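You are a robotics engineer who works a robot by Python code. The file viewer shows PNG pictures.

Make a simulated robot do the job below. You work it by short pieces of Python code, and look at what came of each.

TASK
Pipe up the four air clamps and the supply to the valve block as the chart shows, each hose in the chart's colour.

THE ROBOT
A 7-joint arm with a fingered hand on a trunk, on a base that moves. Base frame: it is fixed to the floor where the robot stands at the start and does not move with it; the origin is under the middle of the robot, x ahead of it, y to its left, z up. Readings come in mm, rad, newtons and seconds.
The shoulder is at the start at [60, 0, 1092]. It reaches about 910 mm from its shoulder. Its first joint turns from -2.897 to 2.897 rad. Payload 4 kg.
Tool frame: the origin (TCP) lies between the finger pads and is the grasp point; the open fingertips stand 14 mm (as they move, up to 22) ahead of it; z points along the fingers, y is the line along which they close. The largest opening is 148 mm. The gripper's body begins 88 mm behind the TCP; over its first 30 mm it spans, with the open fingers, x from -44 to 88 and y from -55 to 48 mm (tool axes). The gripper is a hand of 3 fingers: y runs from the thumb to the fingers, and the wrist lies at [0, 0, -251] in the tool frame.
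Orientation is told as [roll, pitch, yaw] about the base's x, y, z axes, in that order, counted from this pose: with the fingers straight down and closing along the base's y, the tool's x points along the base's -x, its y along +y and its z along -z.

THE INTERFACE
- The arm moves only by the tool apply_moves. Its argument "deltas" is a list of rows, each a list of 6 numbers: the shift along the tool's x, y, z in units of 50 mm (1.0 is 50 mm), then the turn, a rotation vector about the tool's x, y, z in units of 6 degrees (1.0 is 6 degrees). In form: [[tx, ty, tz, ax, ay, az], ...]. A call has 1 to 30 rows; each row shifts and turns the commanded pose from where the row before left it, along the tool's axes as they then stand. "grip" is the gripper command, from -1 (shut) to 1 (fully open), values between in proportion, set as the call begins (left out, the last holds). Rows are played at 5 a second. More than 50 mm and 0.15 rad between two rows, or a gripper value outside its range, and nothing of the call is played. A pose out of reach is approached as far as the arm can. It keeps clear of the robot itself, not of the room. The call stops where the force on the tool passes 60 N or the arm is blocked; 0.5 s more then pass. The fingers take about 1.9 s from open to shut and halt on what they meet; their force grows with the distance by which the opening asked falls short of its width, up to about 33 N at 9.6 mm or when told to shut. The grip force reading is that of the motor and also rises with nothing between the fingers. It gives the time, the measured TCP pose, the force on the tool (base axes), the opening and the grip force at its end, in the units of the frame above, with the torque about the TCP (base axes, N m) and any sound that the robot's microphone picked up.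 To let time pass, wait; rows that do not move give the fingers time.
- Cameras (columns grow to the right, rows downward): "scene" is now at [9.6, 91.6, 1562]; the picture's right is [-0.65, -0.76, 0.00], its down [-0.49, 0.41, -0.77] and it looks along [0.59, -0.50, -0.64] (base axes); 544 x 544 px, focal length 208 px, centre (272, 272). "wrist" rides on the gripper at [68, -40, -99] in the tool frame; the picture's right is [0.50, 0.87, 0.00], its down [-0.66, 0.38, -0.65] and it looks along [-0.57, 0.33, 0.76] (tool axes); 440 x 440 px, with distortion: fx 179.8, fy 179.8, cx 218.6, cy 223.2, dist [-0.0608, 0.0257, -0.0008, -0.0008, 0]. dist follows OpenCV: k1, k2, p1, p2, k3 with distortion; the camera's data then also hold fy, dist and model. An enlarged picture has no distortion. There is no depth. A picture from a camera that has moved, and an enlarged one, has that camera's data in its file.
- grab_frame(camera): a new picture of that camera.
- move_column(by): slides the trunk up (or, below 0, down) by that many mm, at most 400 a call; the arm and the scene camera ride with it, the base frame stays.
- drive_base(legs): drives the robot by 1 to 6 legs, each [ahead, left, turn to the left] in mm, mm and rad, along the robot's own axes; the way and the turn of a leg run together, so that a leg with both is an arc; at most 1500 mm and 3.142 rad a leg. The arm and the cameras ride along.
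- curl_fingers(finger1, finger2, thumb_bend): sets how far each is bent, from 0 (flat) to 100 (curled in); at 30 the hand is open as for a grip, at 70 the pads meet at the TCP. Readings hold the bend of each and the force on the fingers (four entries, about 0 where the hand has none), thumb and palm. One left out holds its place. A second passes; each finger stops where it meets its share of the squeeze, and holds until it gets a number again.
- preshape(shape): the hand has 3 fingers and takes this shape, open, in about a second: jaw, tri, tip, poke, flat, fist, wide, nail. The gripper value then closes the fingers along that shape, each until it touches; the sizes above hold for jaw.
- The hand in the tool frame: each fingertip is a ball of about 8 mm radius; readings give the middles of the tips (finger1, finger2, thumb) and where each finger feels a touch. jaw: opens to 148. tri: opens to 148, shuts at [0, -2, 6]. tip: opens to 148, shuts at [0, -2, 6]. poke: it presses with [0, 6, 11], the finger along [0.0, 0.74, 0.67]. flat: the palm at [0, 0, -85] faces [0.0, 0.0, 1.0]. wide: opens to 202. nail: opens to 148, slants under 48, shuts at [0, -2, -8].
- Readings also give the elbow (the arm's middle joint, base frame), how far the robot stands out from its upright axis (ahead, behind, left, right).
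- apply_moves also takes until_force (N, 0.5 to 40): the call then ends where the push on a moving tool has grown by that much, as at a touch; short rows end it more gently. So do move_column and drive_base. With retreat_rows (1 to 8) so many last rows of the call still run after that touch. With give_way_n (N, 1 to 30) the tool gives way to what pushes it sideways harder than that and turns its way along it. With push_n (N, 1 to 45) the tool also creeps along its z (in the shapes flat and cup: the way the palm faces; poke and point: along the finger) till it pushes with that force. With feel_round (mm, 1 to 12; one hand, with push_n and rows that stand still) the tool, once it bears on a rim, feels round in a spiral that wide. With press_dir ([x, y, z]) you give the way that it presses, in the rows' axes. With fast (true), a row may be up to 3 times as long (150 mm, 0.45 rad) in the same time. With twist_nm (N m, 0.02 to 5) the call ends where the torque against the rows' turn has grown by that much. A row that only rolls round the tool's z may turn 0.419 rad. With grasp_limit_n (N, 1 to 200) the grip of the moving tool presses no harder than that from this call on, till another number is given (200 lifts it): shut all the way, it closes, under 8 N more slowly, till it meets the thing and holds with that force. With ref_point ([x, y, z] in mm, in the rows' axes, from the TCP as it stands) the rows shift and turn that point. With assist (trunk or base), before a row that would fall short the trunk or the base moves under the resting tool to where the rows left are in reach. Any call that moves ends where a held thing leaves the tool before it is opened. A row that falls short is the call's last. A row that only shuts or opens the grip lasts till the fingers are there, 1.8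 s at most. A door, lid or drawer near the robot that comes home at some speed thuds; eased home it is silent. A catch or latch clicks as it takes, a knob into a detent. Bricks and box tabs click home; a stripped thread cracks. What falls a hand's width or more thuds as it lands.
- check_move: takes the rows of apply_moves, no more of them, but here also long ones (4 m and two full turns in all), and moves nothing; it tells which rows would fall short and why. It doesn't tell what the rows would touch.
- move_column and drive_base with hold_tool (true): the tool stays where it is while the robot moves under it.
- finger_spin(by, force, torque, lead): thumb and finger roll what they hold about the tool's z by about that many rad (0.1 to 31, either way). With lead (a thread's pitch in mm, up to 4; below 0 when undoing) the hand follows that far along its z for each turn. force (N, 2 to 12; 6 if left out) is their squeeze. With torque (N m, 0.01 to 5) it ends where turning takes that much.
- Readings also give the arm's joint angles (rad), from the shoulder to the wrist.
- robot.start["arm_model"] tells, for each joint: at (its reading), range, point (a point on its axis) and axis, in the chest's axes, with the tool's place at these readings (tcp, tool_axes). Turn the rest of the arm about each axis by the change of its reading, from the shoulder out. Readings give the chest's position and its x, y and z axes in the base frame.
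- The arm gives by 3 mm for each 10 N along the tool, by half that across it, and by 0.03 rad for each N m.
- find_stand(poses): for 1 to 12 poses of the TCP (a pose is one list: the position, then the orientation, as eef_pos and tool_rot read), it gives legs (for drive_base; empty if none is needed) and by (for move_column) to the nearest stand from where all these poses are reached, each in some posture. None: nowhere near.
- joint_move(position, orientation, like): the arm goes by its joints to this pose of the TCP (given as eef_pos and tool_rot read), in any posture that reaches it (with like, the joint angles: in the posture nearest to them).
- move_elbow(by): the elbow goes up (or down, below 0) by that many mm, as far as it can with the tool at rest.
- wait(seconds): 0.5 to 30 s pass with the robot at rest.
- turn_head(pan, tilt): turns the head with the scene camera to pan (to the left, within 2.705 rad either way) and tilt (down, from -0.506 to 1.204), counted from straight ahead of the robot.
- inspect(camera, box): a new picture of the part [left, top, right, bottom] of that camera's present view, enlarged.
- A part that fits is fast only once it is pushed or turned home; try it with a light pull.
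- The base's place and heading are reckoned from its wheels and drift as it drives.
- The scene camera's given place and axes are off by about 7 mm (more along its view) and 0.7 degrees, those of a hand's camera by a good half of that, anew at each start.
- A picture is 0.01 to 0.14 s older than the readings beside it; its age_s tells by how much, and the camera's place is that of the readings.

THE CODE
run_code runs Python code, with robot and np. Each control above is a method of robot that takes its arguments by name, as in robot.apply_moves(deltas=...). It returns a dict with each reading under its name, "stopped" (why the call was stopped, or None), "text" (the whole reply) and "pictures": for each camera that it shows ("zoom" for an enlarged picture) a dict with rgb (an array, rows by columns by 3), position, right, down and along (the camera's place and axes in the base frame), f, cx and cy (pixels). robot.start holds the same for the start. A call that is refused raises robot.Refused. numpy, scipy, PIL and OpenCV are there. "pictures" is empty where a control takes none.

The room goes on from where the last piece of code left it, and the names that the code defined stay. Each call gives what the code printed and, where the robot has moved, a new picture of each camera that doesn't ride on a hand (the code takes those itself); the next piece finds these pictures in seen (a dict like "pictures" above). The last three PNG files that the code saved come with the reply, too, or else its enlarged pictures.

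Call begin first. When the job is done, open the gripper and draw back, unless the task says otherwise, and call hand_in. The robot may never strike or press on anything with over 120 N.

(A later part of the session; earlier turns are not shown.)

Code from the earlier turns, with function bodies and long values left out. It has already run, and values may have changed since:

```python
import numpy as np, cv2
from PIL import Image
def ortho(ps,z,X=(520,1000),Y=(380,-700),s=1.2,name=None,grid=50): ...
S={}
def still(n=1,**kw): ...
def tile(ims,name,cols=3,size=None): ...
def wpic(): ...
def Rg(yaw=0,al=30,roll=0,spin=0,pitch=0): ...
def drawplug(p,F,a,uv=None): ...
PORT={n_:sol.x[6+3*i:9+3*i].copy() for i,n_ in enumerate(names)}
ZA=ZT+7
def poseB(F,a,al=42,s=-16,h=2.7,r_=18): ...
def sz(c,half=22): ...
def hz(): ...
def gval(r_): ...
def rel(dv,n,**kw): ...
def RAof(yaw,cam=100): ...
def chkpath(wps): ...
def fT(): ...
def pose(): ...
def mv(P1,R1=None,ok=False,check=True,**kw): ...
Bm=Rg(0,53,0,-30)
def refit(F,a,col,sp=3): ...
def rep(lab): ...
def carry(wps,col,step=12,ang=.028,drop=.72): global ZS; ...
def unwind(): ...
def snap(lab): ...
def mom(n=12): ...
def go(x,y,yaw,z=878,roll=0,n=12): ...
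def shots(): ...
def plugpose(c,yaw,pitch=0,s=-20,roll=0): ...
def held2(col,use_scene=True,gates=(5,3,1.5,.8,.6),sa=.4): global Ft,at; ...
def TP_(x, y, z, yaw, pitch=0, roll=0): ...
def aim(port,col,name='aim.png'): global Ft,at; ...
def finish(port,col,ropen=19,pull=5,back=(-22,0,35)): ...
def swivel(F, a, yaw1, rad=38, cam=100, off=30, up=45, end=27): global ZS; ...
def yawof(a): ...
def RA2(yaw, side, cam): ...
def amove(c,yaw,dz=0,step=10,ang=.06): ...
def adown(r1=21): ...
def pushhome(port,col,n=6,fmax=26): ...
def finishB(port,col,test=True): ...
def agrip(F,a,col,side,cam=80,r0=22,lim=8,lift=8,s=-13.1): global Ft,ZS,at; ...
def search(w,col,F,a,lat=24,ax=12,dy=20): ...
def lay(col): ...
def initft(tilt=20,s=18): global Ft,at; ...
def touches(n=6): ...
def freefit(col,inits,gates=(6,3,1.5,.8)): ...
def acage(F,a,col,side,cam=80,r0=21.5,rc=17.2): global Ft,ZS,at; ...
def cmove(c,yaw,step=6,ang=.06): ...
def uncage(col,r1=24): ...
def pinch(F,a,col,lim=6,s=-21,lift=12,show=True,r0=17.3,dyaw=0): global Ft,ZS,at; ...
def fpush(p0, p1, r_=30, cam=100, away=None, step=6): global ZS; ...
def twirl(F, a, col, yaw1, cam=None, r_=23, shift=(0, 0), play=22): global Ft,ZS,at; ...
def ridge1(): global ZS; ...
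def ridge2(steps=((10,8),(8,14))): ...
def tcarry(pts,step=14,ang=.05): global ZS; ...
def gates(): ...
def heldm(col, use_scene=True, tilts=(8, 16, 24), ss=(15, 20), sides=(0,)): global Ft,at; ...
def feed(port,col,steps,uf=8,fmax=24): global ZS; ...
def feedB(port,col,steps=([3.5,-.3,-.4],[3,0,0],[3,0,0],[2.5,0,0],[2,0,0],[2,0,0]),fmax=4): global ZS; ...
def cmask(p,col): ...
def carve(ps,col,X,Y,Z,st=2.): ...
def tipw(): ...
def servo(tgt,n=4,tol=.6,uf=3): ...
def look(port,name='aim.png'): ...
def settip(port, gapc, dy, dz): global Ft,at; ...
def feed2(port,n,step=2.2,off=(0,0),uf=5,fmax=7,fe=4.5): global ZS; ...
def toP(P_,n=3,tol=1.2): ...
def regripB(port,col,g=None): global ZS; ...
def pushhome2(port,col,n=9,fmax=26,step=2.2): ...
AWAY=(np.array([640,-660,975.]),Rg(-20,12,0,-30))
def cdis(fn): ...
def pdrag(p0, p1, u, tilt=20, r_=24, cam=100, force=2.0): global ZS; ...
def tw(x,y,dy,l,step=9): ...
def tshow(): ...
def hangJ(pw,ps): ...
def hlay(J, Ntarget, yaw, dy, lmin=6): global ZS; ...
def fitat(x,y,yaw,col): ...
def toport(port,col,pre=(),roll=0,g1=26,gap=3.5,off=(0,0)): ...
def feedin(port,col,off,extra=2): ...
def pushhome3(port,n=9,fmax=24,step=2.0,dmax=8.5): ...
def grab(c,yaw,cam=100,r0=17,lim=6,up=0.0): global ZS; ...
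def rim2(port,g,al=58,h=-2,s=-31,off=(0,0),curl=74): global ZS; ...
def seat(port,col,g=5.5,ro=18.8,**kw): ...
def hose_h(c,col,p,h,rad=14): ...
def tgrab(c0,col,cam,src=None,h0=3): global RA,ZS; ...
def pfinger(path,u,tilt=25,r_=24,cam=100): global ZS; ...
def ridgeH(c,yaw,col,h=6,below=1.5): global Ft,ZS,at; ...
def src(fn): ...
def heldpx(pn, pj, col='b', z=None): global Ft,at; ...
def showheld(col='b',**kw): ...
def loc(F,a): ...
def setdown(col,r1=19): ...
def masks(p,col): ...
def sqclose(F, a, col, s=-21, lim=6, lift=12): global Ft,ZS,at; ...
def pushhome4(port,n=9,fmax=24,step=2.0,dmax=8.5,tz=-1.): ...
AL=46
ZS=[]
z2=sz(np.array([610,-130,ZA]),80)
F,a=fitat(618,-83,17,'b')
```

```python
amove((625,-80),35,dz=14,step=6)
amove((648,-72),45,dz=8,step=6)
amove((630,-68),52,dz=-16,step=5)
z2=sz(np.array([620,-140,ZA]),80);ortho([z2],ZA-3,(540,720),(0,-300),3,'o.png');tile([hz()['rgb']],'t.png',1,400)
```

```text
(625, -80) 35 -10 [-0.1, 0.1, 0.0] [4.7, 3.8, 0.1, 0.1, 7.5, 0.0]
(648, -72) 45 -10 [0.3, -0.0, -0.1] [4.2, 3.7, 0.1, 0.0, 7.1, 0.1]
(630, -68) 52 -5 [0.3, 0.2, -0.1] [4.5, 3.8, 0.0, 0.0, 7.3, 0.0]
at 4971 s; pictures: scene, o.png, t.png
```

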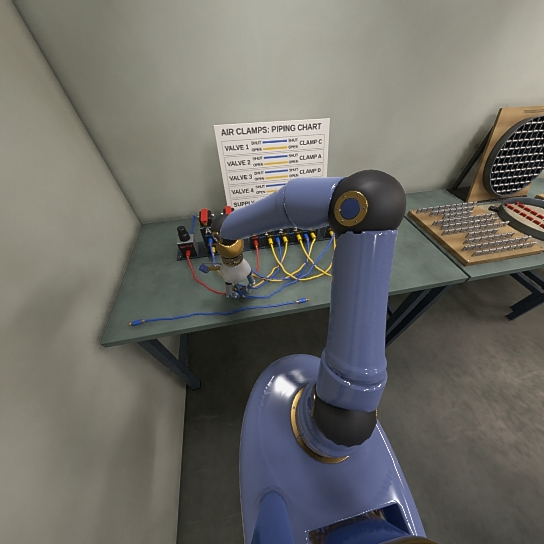

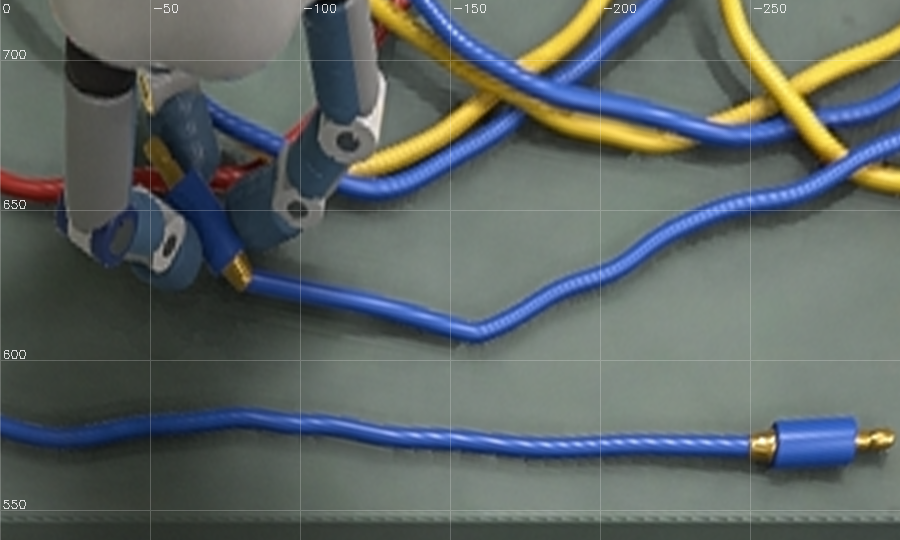

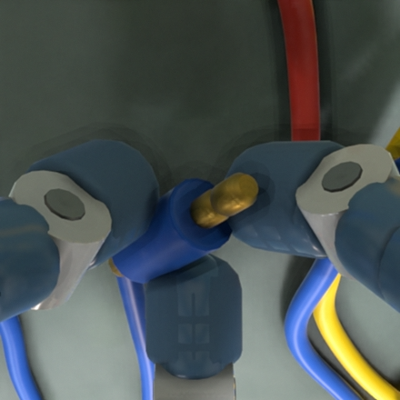

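```python
def lookh():
    z2=sz(np.array([630,-150,ZA]),85);return ortho([z2],ZA-3,(550,740),(0,-300),2)
O=[]
amove((660,-66),48,dz=45,step=7);O.append(lookh())
amove((650,-66),48,dz=-18,step=6);O.append(lookh())
amove((634,-68),50,dz=-16,step=5);O.append(lookh())
amove((620,-70),52,dz=-10,step=5);O.append(lookh())
Image.fromarray(np.vstack([np.hstack(O[:2]),np.hstack(O[2:])])).save('o.png');print(pose()[0])
```

```text
(660, -66) 48 -7 [0.0, -0.0, -0.2] [4.3, 3.8, 0.0, 0.1, 7.1, 0.0]
(650, -66) 48 22 [-0.2, 0.3, -0.4] [4.3, 3.9, 0.0, 0.0, 7.3, 0.0]
(634, -68) 50 7 [-0.2, 0.0, 0.0] [4.3, 3.8, 0.0, 0.0, 7.4, 0.1]
(620, -70) 52 -10 [0.1, -0.0, -0.1] [4.3, 3.8, 0.1, 0.1, 7.3, 0.0]
[623.608 -72.171 870.5  ]
at 4984 s; pictures: scene, o.png
```

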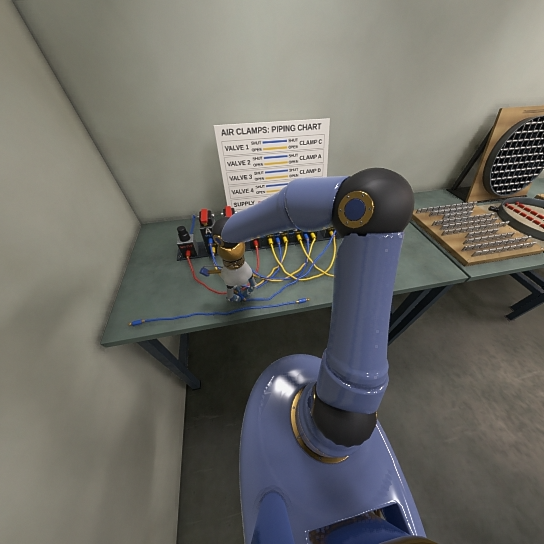

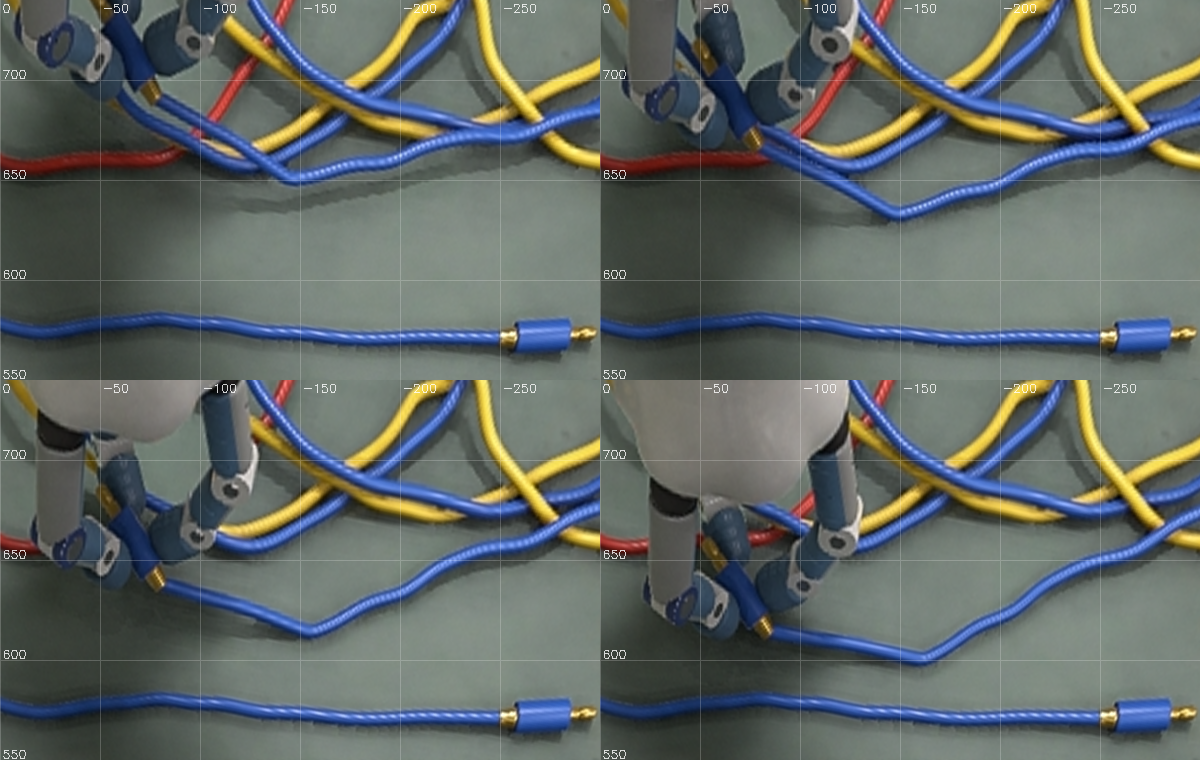

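```python
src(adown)
amove((626,-72),52,dz=0,step=5)
r=rel([0,0,-20],10,until_force=1.5);still(1);print(pose()[0],r['stopped'] is not None,S['finger forces'])
still(1,grip=gval(21),grasp_limit_n=200);still(2);ZS=[hz()];rel([0,0,45],6,until_force=3);ZS.append(hz());tile([z_['rgb'] for z_ in ZS],'t.png',2,400)
mv([620,-200,975]);mv([630,-380,1000],Rg(30,15,0,-30));mv(*AWAY)
z2=sz(np.array([610,-130,ZA]),80);ortho([z2],ZA,(540,720),(0,-300),4,'o.png')
```

```text
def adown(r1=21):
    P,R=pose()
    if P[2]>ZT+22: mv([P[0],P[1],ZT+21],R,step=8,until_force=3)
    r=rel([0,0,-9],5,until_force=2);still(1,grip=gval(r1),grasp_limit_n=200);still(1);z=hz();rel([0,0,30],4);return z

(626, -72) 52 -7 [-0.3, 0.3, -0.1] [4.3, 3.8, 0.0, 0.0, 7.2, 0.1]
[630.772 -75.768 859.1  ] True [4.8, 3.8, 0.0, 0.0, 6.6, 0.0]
at 4997 s; pictures: scene, t.png, o.png
```

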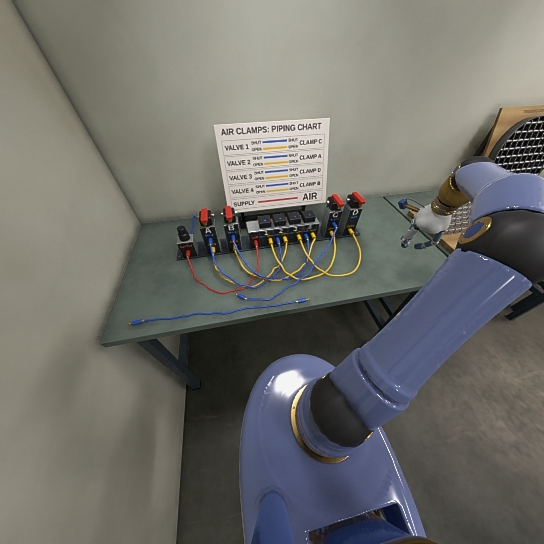

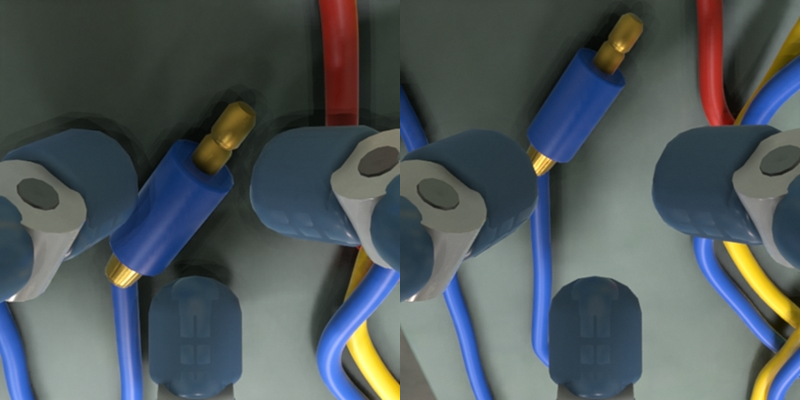

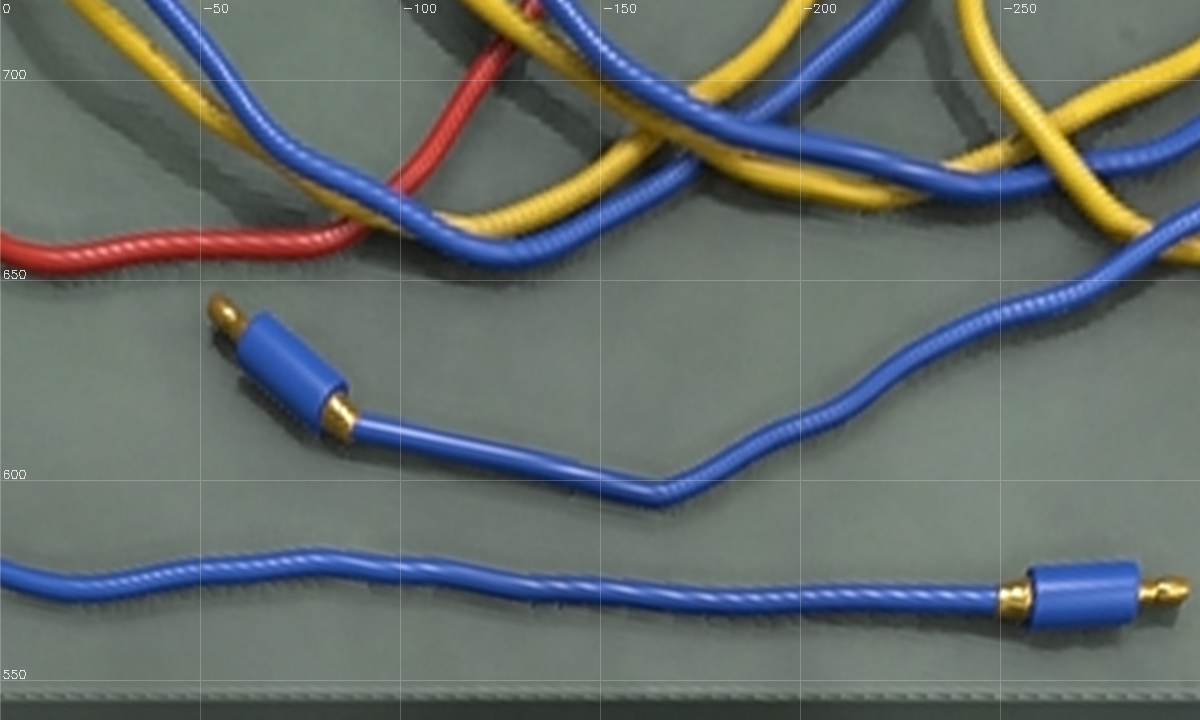

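```python
F,a=fitat(636,-62,46,'b')
def hover(F,a,col,wp0):
    global ZS
    P_,R_=poseB(F,a,AL,s=-21,h=2,r_=17.3);wp=list(wp0)+[(P_+[0,0,60],R_)]
    t=chkpath(wp+[(P_+[0,0,22],R_),(P_+[0,0,-2],R_)]);print(AL,t)
    if not t.startswith('every'): return None
    still(1,grip=gval(20.5),grasp_limit_n=200)
    for p_,r_ in wp: mv(p_,r_)
    mv(P_+[0,0,22],R_);mv(P_+[0,0,13],R_);still(1);print(S['joint angles'])
    F,a,z=refit(F,a,col);Image.fromarray(drawplug(z,F,a)[60:760,100:800]).resize((500,500)).save('fit.png');print(loc(F,a));return F,a
for AL in (44,42,40):
    r=hover(F,a,'b',[([650,-330,1000],Rg(30,18,0,-30)),([650,-120,965],Rg(48,32,0,-30))])
    if r: F,a=r;break
```

```text
[634.9 -63.5 846.7] 47.9 [131] 0.141
44 every row is in reach
[0.906, 0.232, 1.056, 2.546, 1.916, 0.316, -1.553]
refit [-1.8 -0.6 -0. ] [0.665 0.747 0.001] [176] 0.165
[[-0.7, -0.6, 34.3], [-22.7, -18.3, 14.1], [-20.6, 17.4, 13.0]]
at 5005 s; pictures: scene, fit.png
```

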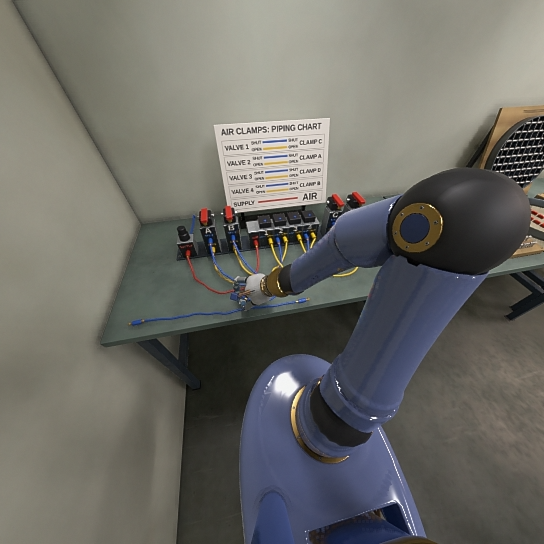

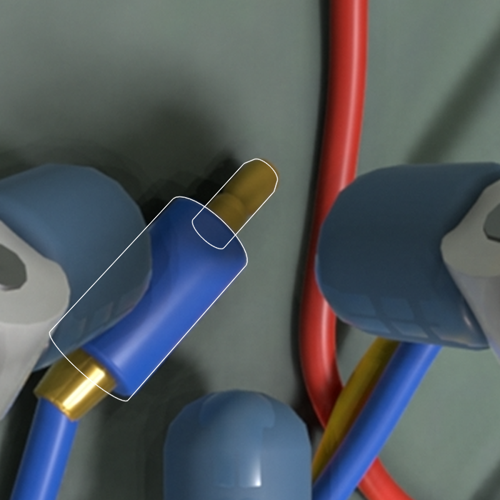

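```python
still(1,grip=gval(19))
sqclose(F,a,'b');showheld('b',gates=(3,1.5,.8,.6),sa=.15)
```

```text
over [[-6.2, -0.2, 21.8], [-19.2, -10.8, 8.2], [-19.2, 13.3, 8.5]]
down [ 0.9  0.1 -0.5] [0.0, 0.1, 0.0, 0.0, 1.6, 0.0] [[-1.6, -0.4, 19.6], [-20.6, -15.0, 1.9], [-20.6, 14.5, 2.2]] [-0.1 -0.   2.2]
half [0.0, 2.1, 0.0, 0.1, 2.2, 0.1] [[-6.3, -1.0, 16.1], [-19.0, -13.3, 1.8], [-20.6, 12.5, 3.0]] [ 0.4 -0.8  1. ]
closed [0.0, 2.1, 0.1, 0.0, 2.3, 0.0] [[-6.3, -1.0, 16.1], [-19.0, -13.3, 1.8], [-20.6, 12.5, 3.0]] [ 0.7 -0.3  0.4]
pressed [0.1, 2.6, 0.0, 0.1, 3.7, 0.0] [[-7.3, -0.9, 17.2], [-19.9, -13.2, 2.9], [-20.6, 13.1, 4.0]] [0.2 0.3 1.5]
up [0.0, 1.9, 0.1, 0.0, 1.9, 0.0] [69.0, 67.0, 66.0]
held [0.1, 4.5, 0.0, 0.0, 4.7, 0.0] [72.0, 68.0, 66.0]
contacts s [-22.4 -19.7] Ft [ 5.8  2.7 22.1] axis [0.995 0.038 0.092] tilt to z 42.3 [88] 0.122
F [633.7 -63.  860.9] yaw 50.7 pitch -3.4 [[-15.1, -0.1, 14.2], [-21.1, -11.1, 1.6], [-21.0, 13.1, 0.9]] [0.1, 4.5, 0.0, 0.0, 4.7, 0.0]
at 5019 s; pictures: scene, t.png, o.png
```

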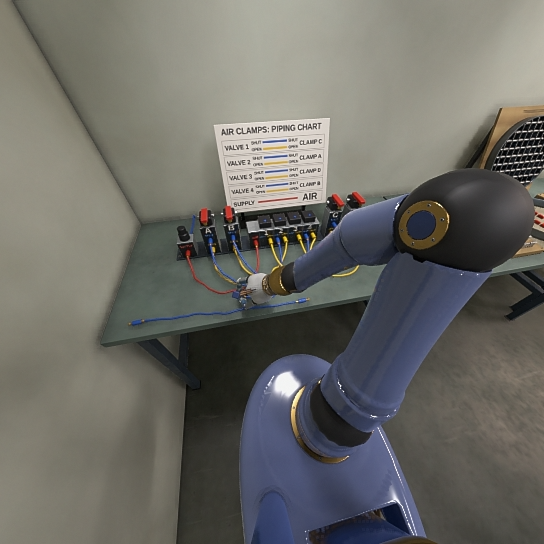

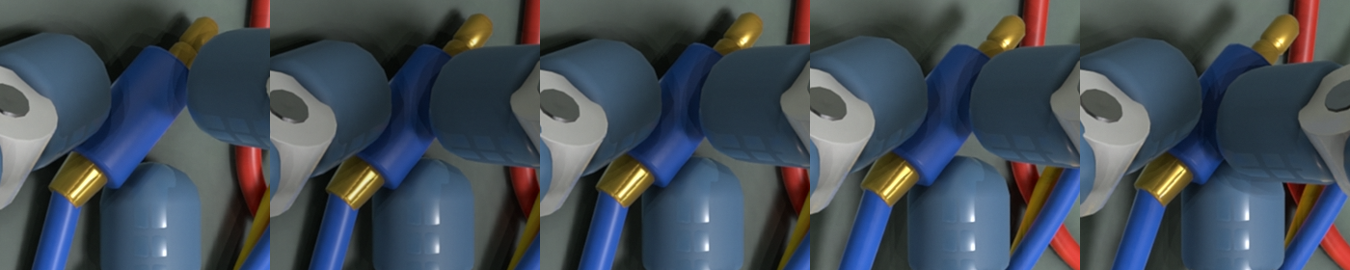

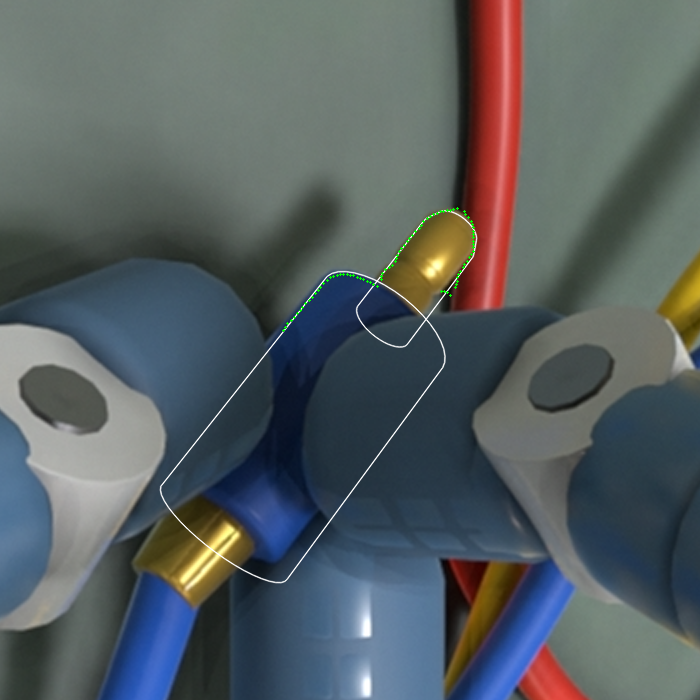

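```python
c_,d_=hose_h(np.array([579.,-92]),'b',[z2],3,9);print(c_,d_)
print(chkpath([plugpose((608,-82,ZA+15),62),plugpose((592,-88,ZA+15),72),plugpose((c_[0],c_[1],ZA+4),75)]))
carry([plugpose((608,-82,ZA+15),62),plugpose((592,-88,ZA+15),72)],'b',step=6,ang=.03,drop=.6)
showheld('b',gates=(2,1.5,.8,.6),sa=.15)
```

```text
[580.567 -92.21 ] [0.133 0.991]
every row is in reach
[608. -82. 871.] 5.1 0.0 [72.0, 67.0, 66.0] [1.002, 0.326, 1.026, 2.524, 1.515, 0.447, -1.47]
[590. -88. 873.] 5.15 0.0 [72.0, 67.0, 66.0] [1.005, 0.33, 0.963, 2.487, 1.222, 0.567, -1.36]
contacts s [-20.3 -21.1] Ft [ 4.4  2.8 22.4] axis [ 0.997 -0.002  0.077] tilt to z 41.4 [85] 0.128
F [597.1 -69.5 861.8] yaw 69.4 pitch -0.9 [[-14.8, 0.7, 15.0], [-21.0, -11.6, 1.8], [-21.2, 12.8, 2.5]] [0.0, 5.2, 0.1, 0.0, 5.1, 0.0]
at 5024 s; pictures: scene, t.png, o.png
```

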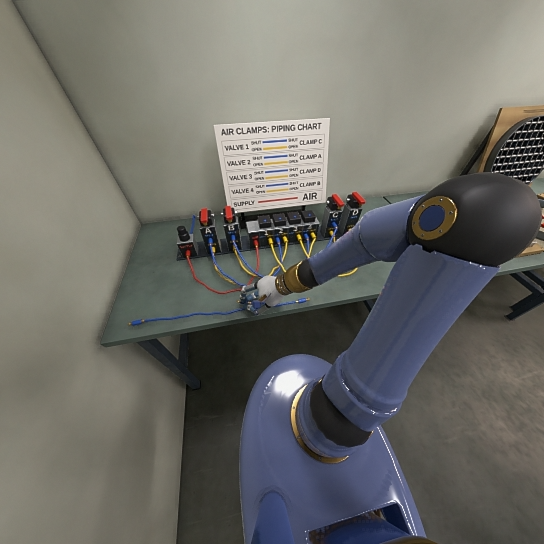

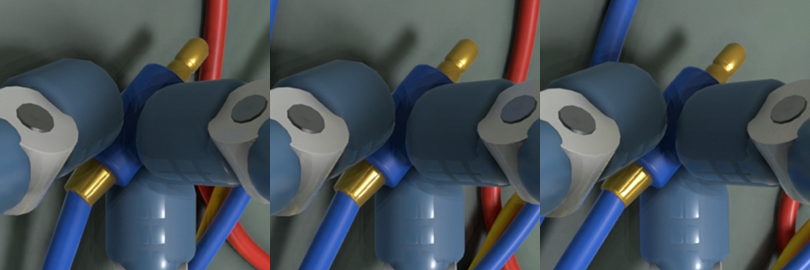

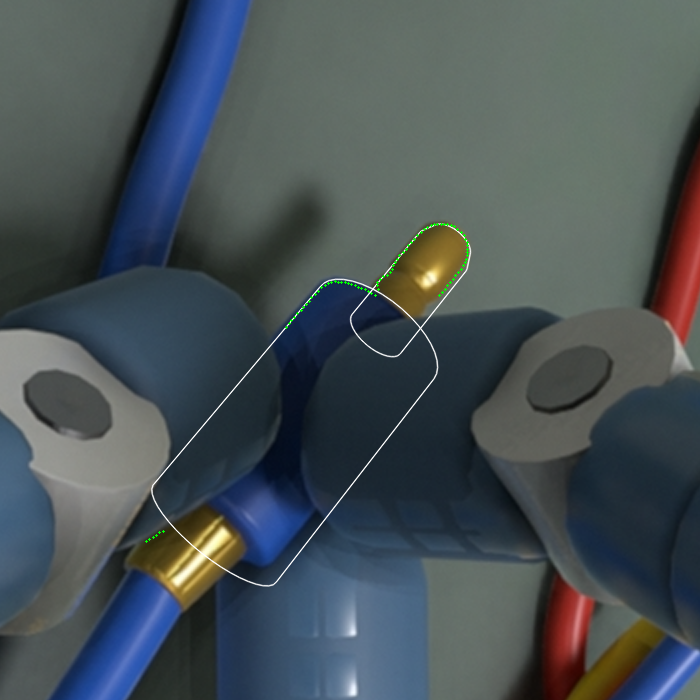

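```python
ridgeH(c_+[-1,0],70,'b',below=0.3)
showheld('b',gates=(3,1.5,.8,.6),sa=.15);Image.open('o.png').save('fit.png');tile([z_['rgb'][90:410,40:360] for z_ in ZS],'t.png',3,330)
```

```text
err [ 0.2 -0.1] [0.1, 4.9, 0.0, 0.0, 5.3, 0.0]
rest [581.6 -94.1 852.6] 5.9 True [-0.2  0.5  0.5] [0.1, 5.1, 0.0, 0.0, 5.1, 0.0]
bend [66.0, 66.0, 65.0] ff [0.0, 0.1, 0.0, 0.1, 0.2, 0.0] gf 0.2 tips [[13.0, 7.6, 6.3], [-14.1, 8.0, 4.6], [-0.1, -16.2, 4.8]] touch None
down -2.1 False [17.   0.9  0.9] [0.0, 1.0, 0.1, 0.0, 0.8, 0.0] [0.7 0.4 0.1]
bend [66.0, 65.0, 66.0] ff [0.0, 1.4, 0.0, 0.0, 1.4, 0.1] gf 1.3 tips [[13.0, 7.6, 6.3], [-14.6, 8.7, 6.3], [0.5, -14.4, 5.7]] touch [None, [-10.8, 3.1, 6.9], [-3.7, -8.3, 7.5]]
bend [66.0, 65.0, 66.0] ff [0.0, 1.5, 0.0, 0.1, 1.4, 0.0] gf 1.1 tips [[13.0, 7.6, 6.3], [-14.6, 8.7, 6.3], [0.5, -14.4, 5.7]] touch [None, [-11.0, 3.0, 6.8], [-3.0, -9.4, 7.2]]
contacts s [-20.1 -21.5] Ft [ 2.4  5.3 23.7] axis [ 0.985 -0.142  0.097] tilt to z 43.3 [48] 0.132
F [591.2 -73.5 859.9] yaw 62.3 pitch 1.4 [[-6.2, 2.5, 19.4], [-19.7, -14.3, 2.2], [-23.1, 13.0, 3.7]] [0.0, 1.5, 0.0, 0.1, 1.4, 0.0]
at 5033 s; pictures: scene, o.png, fit.png, t.png
```

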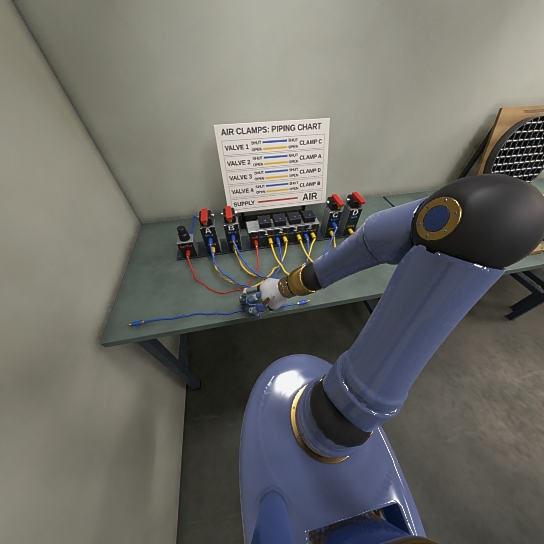

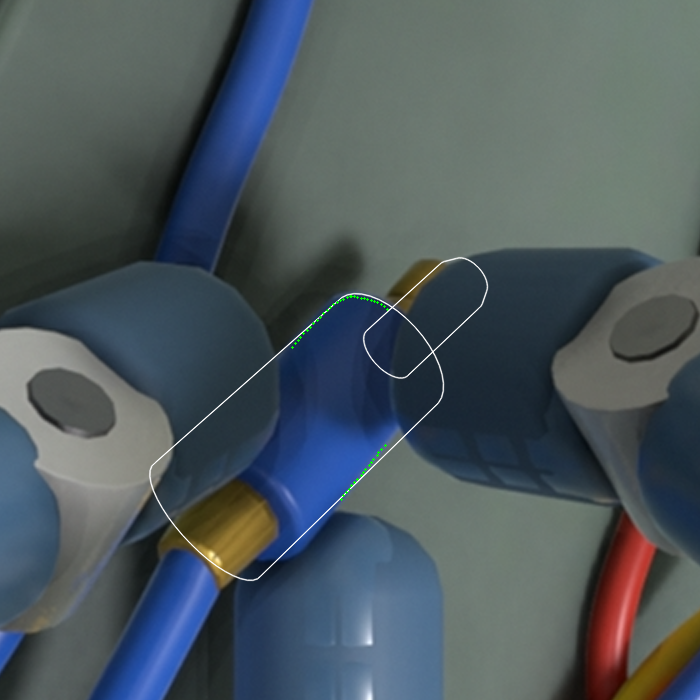

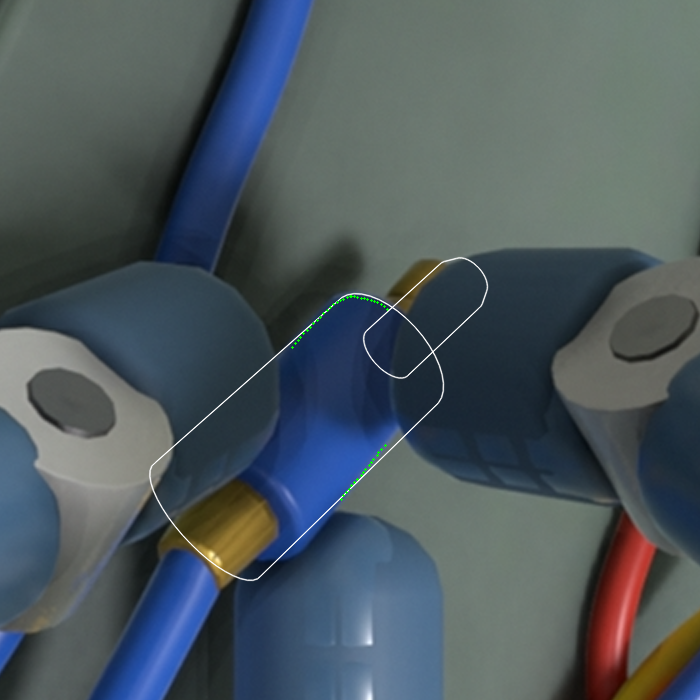

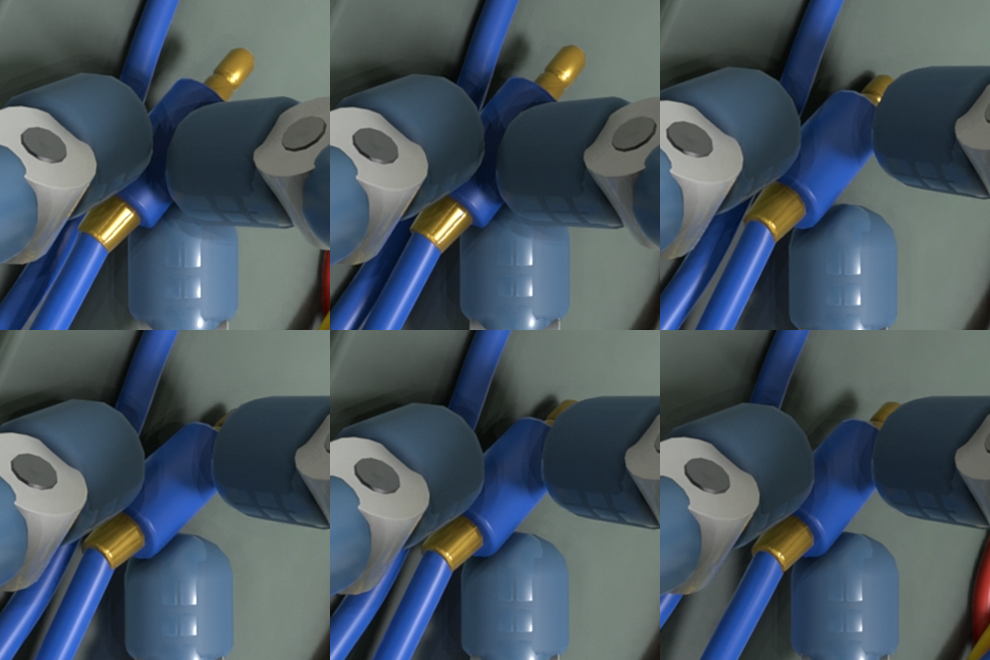

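```python
mv(pose()[0]+[24,8,0],step=4);print(S['finger forces'])
F,a=setdown('b');print(loc(F,a),S['joint angles'])
P_,R_=poseB(F,a,AL,s=-21,h=2,r_=17.3);print(chkpath([(P_+[0,0,5],R_),(P_+[0,0,-2],R_)]))
```

```text
[0.0, 1.4, 0.1, 0.0, 1.4, 0.0]
down True [614.5 -67.  846.3] [0.46 0.89 0.03]
search [618.1 -63.6 846.6] 63.5 [135] 0.172
[618.1 -63.6 846.6] 63.5
[[-7.2, 5.1, 26.9], [-23.8, -13.2, 5.5], [-28.0, 18.2, 4.1]] [0.956, 0.429, 0.932, 2.447, 1.211, 0.517, -1.398]
every row is in reach
at 5040 s; pictures: scene, fit.png
```

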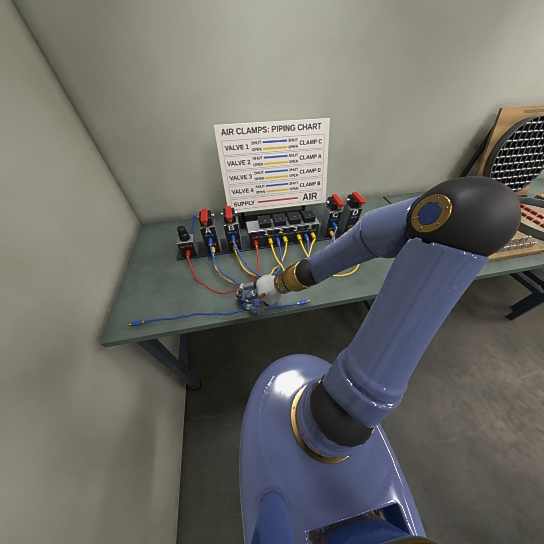

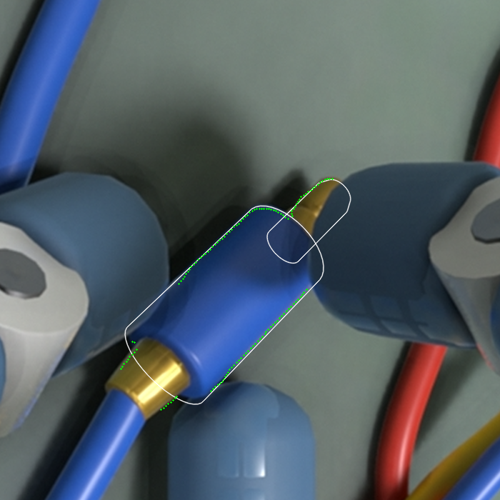

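```python
sqclose(F,a,'b');showheld('b',gates=(3,1.5,.8,.6),sa=.15);Image.open('o.png').save('fit.png')
carry([plugpose((628,-84,ZA+16),50)],'b',step=5,ang=.025,drop=.6)
```

```text
over [[-6.1, -0.6, 20.8], [-19.5, -13.1, 6.8], [-19.5, 12.4, 7.5]]
down [ 1.1 -0.3 -0. ] [0.1, 0.0, 0.0, 0.0, 1.9, 0.0] [[-2.9, -0.9, 19.4], [-20.0, -15.3, 2.2], [-20.6, 13.7, 2.5]] [-0.4 -0.2  2. ]
half [0.0, 1.6, 0.0, 0.1, 2.5, 0.0] [[-4.6, -3.4, 17.1], [-19.1, -15.7, 1.4], [-19.8, 11.7, 3.1]] [0.1 0.7 2.2]
closed [0.1, 2.4, 0.0, 0.0, 3.9, 0.1] [[-6.9, -2.3, 16.5], [-18.8, -14.3, 2.8], [-19.7, 11.3, 3.5]] [-0.2 -0.4  0.4]
pressed [0.0, 2.7, 0.0, 0.0, 3.6, 0.1] [[-7.9, -3.3, 15.5], [-19.3, -16.1, 2.6], [-20.7, 10.3, 2.5]] [-0.1 -0.7  1.5]
up [0.2, 2.3, 0.1, 0.1, 2.1, 0.0] [69.0, 66.0, 66.0]
held [0.7, 4.7, 0.0, 0.0, 5.1, 0.0] [71.0, 67.0, 66.0]
contacts s [ -9.  -19.8 -20. ] Ft [ 4.3  3.  21.9] axis [0.995 0.017 0.096] tilt to z 42.5 [90] 0.133
F [619.3 -63.2 860.1] yaw 64.7 pitch -3.3 [[-13.5, 0.3, 15.3], [-20.2, -12.4, 2.8], [-19.8, 12.6, 2.4]] [0.7, 4.7, 0.0, 0.0, 5.1, 0.0]
[630. -84. 873.] 5.45 0.1 [72.0, 67.0, 66.0] [0.892, 0.26, 0.977, 2.548, 1.93, 0.4, -1.642]
at 5059 s; pictures: scene, o.png, fit.png, t.png
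```

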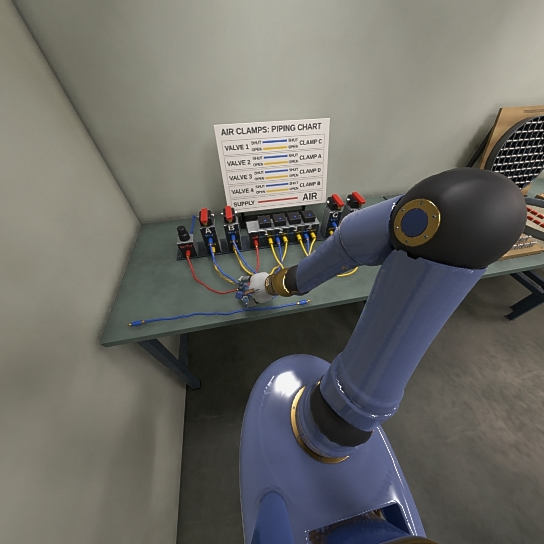

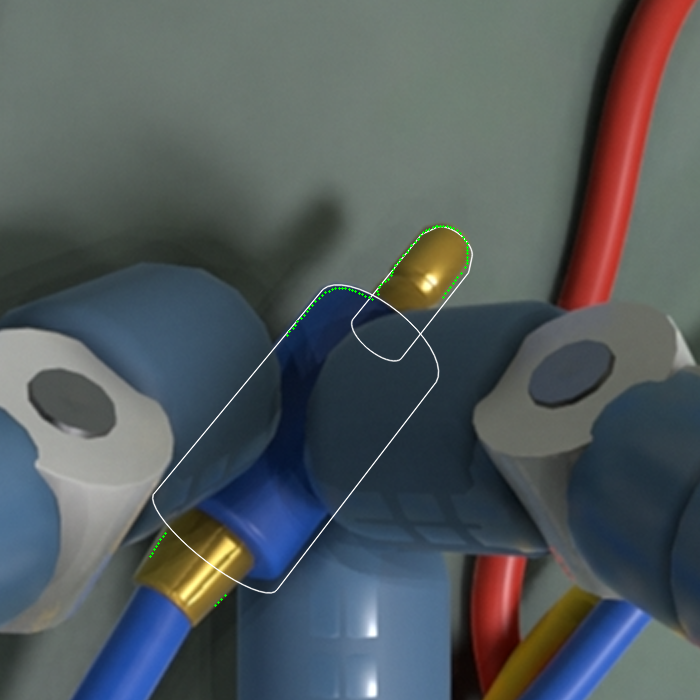

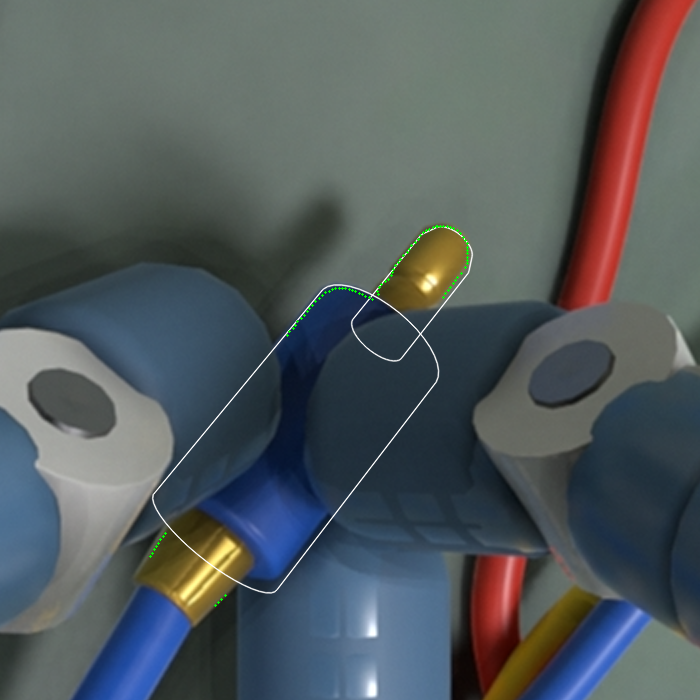

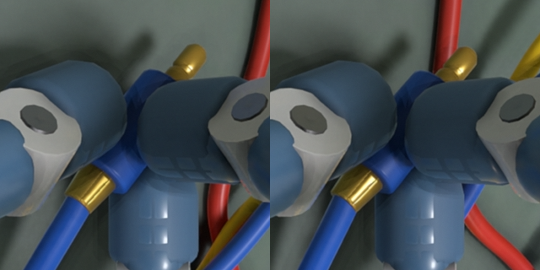

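```python
wps=[plugpose((645,-96,882),42),plugpose((662,-112,893),34),plugpose((684,-134,897),23)]
print(chkpath(wps))
carry(wps,'b',step=5,ang=.025,drop=.75);showheld('b',gates=(2,1.5,.8,.6),sa=.15)
z2=sz(np.array([660,-200,ZA]),120);ortho([z2],ZA,(540,860),(0,-420),2,'m.png')
```

```text
every row is in reach
[645. -95. 893.] 5.1 0.2 [72.0, 67.0, 66.0] [0.909, 0.141, 1.0, 2.545, 1.997, 0.396, -1.522]
[ 661. -112.  903.] 5.15 0.1 [72.0, 67.0, 66.0] [0.894, 0.091, 0.99, 2.524, 2.101, 0.34, -1.478]
[ 681. -133.  909.] 5.05 0.1 [72.0, 67.0, 66.0] [0.754, 0.082, 0.881, 2.506, 2.552, 0.265, -1.74]
contacts s [-20.2 -19.7] Ft [ 3.9  2.9 22.1] axis [ 0.994 -0.008  0.112] tilt to z 43.4 [97] 0.124
F [ 699.5 -126.   897.2] yaw 21.6 pitch 0.9 [[-13.1, 0.7, 15.9], [-19.8, -12.4, 3.7], [-19.9, 12.1, 3.2]] [0.1, 5.0, 0.1, 0.0, 5.1, 0.1]
at 5065 s; pictures: scene, t.png, o.png, m.png
```

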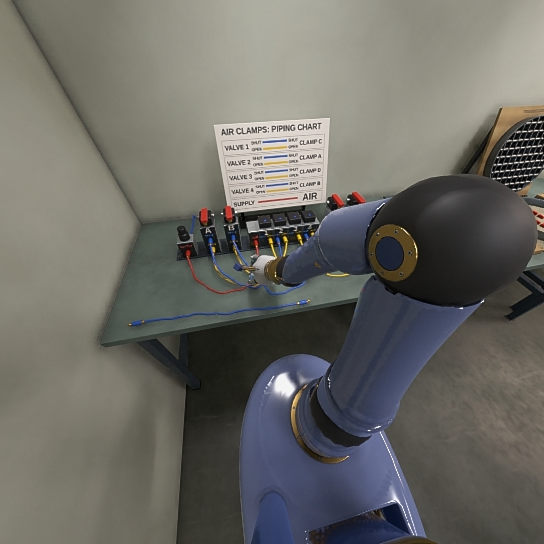

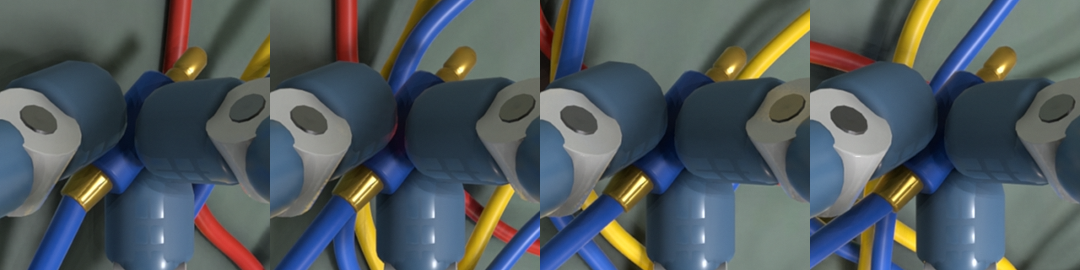

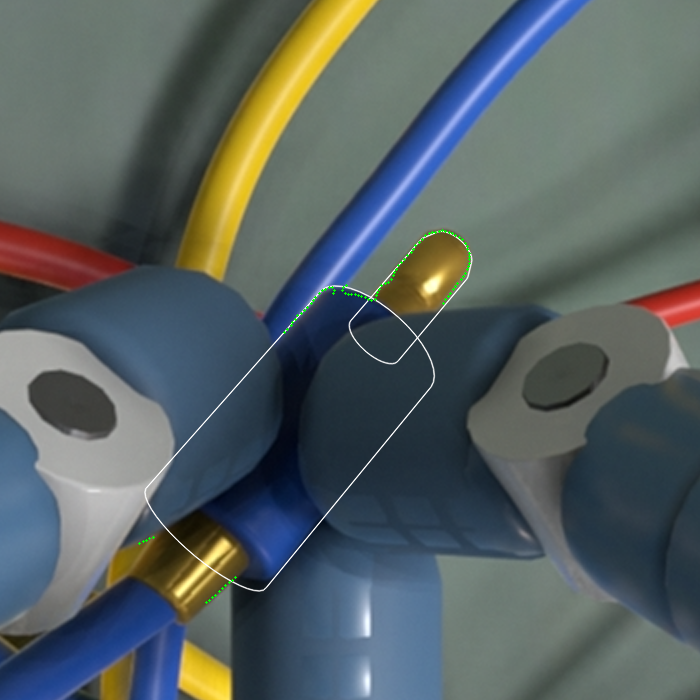

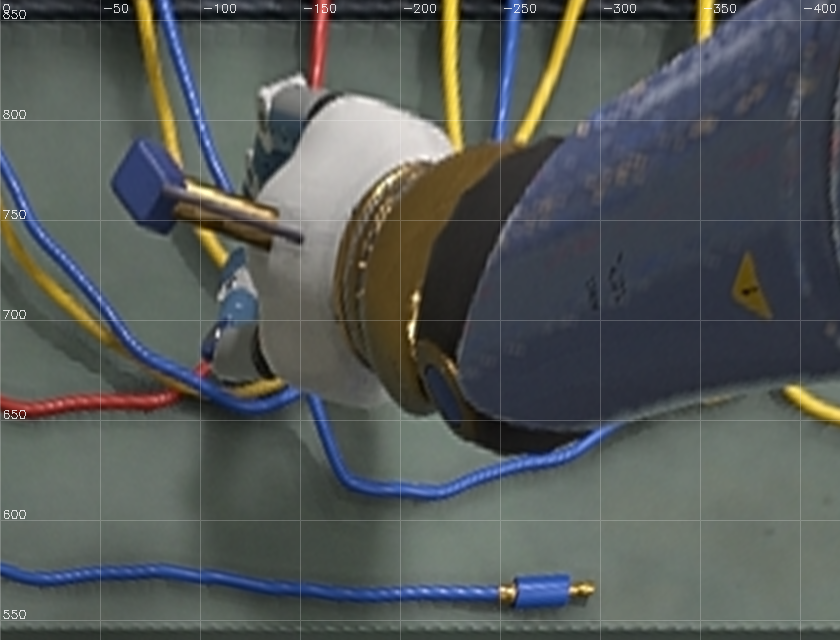

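```python
p=PORT['1S']
wps=[plugpose((708,-158,897),14),plugpose((738,-178,896),6),plugpose((770,-187,892),0)]
print(chkpath(wps+[plugpose((p[0]-46,p[1],p[2]),0),plugpose((p[0]-22,p[1],p[2]),0)]))
print(robot.start['arm_model']['joints'][4] if 'joints' in robot.start['arm_model'] else '')
carry(wps,'b',step=5,ang=.025,drop=.75);showheld('b',gates=(2,1.5,.8,.6),sa=.15)
```

```text
every row is in reach

[ 710. -157.  908.] 5.05 0.1 [72.0, 67.0, 66.0] [0.531, 0.122, 0.648, 2.435, 2.875, 0.204, -1.979]
[ 740. -178.  907.] 5.0 0.0 [72.0, 67.0, 66.0] [-0.415, 0.169, -0.33, 2.349, 2.88, 0.188, -1.81]
[ 771. -187.  904.] 4.9 0.3 [72.0, 67.0, 66.0] [-0.637, 0.283, -0.572, 2.248, 2.827, 0.166, -1.625]
contacts s [-22.3 -22.6] Ft [ 3.1  3.9 25.3] axis [ 0.999 -0.024  0.026] tilt to z 38.5 [59] 0.113
F [ 792.5 -188.4  890.3] yaw -0.8 pitch -4.8 [[-16.9, 1.7, 16.9], [-21.7, -10.6, 4.2], [-22.7, 13.0, 3.6]] [0.3, 4.9, 0.0, 0.1, 4.9, 0.0]
at 5072 s; pictures: scene, t.png, o.png
```

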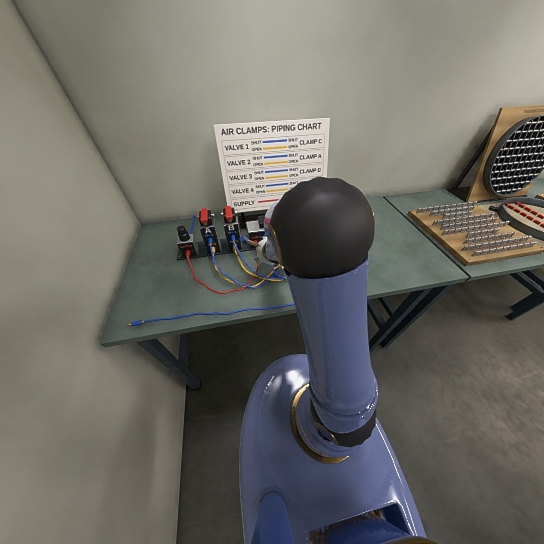

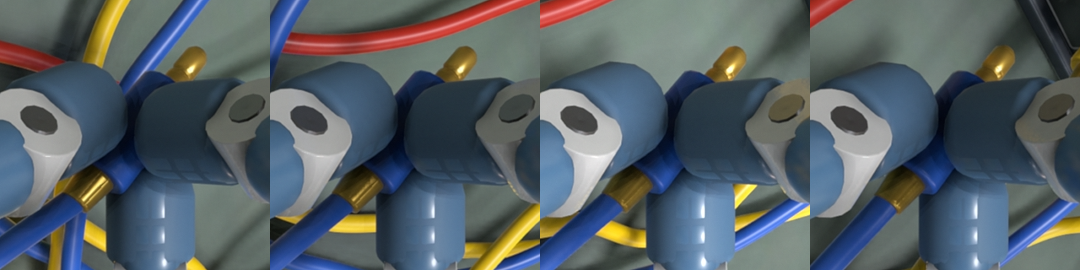

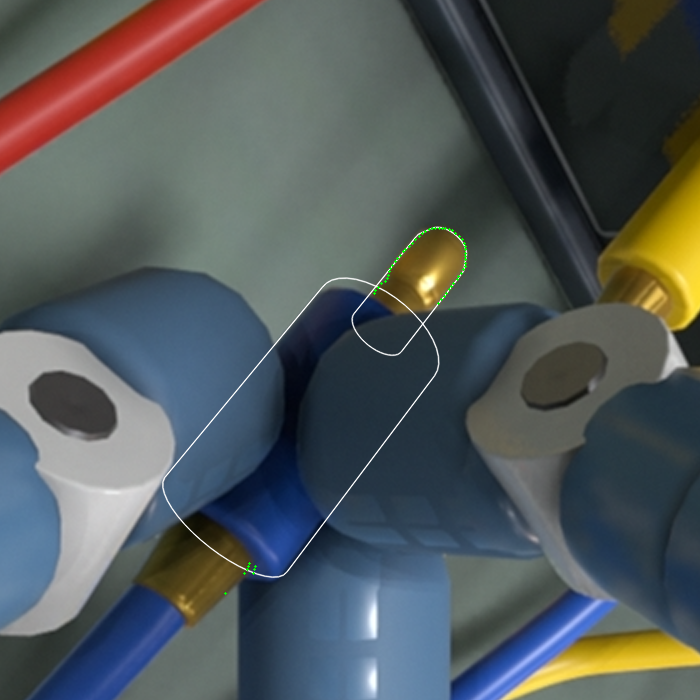

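```python
Ft=np.array([4.1,2.8,22.1]);at=Bm.T@np.array([.995,0.003,.095]);at/=np.linalg.norm(at)
z=hz();P,R=z['tp'];im=np.asarray(z['rgb']).astype(np.uint8)
for p in [(215,185),(205,200),(200,215),(185,300),(170,290),(230,250),(160,220)]: print(p,im[p[1],p[0]])
m,fg=masks(z,'b');o=im.copy();o[m>0]=(255,255,255);o[fg>0]=(255,0,0)
Image.fromarray(np.hstack([drawplug(z,P+R@Ft,R@at)[60:760,100:800],cv2.resize(o,None,fx=2,fy=2)[60:760,100:800]])).save('o.png')
```

```text
(215, 185) [33 40 64]
(205, 200) [23 28 49]
(200, 215) [ 6 12 23]
(185, 300) [ 35  71 147]
(170, 290) [27 50 98]
(230, 250) [34 49 63]
(160, 220) [ 76 103 131]
at 5072 s; pictures: o.png
```

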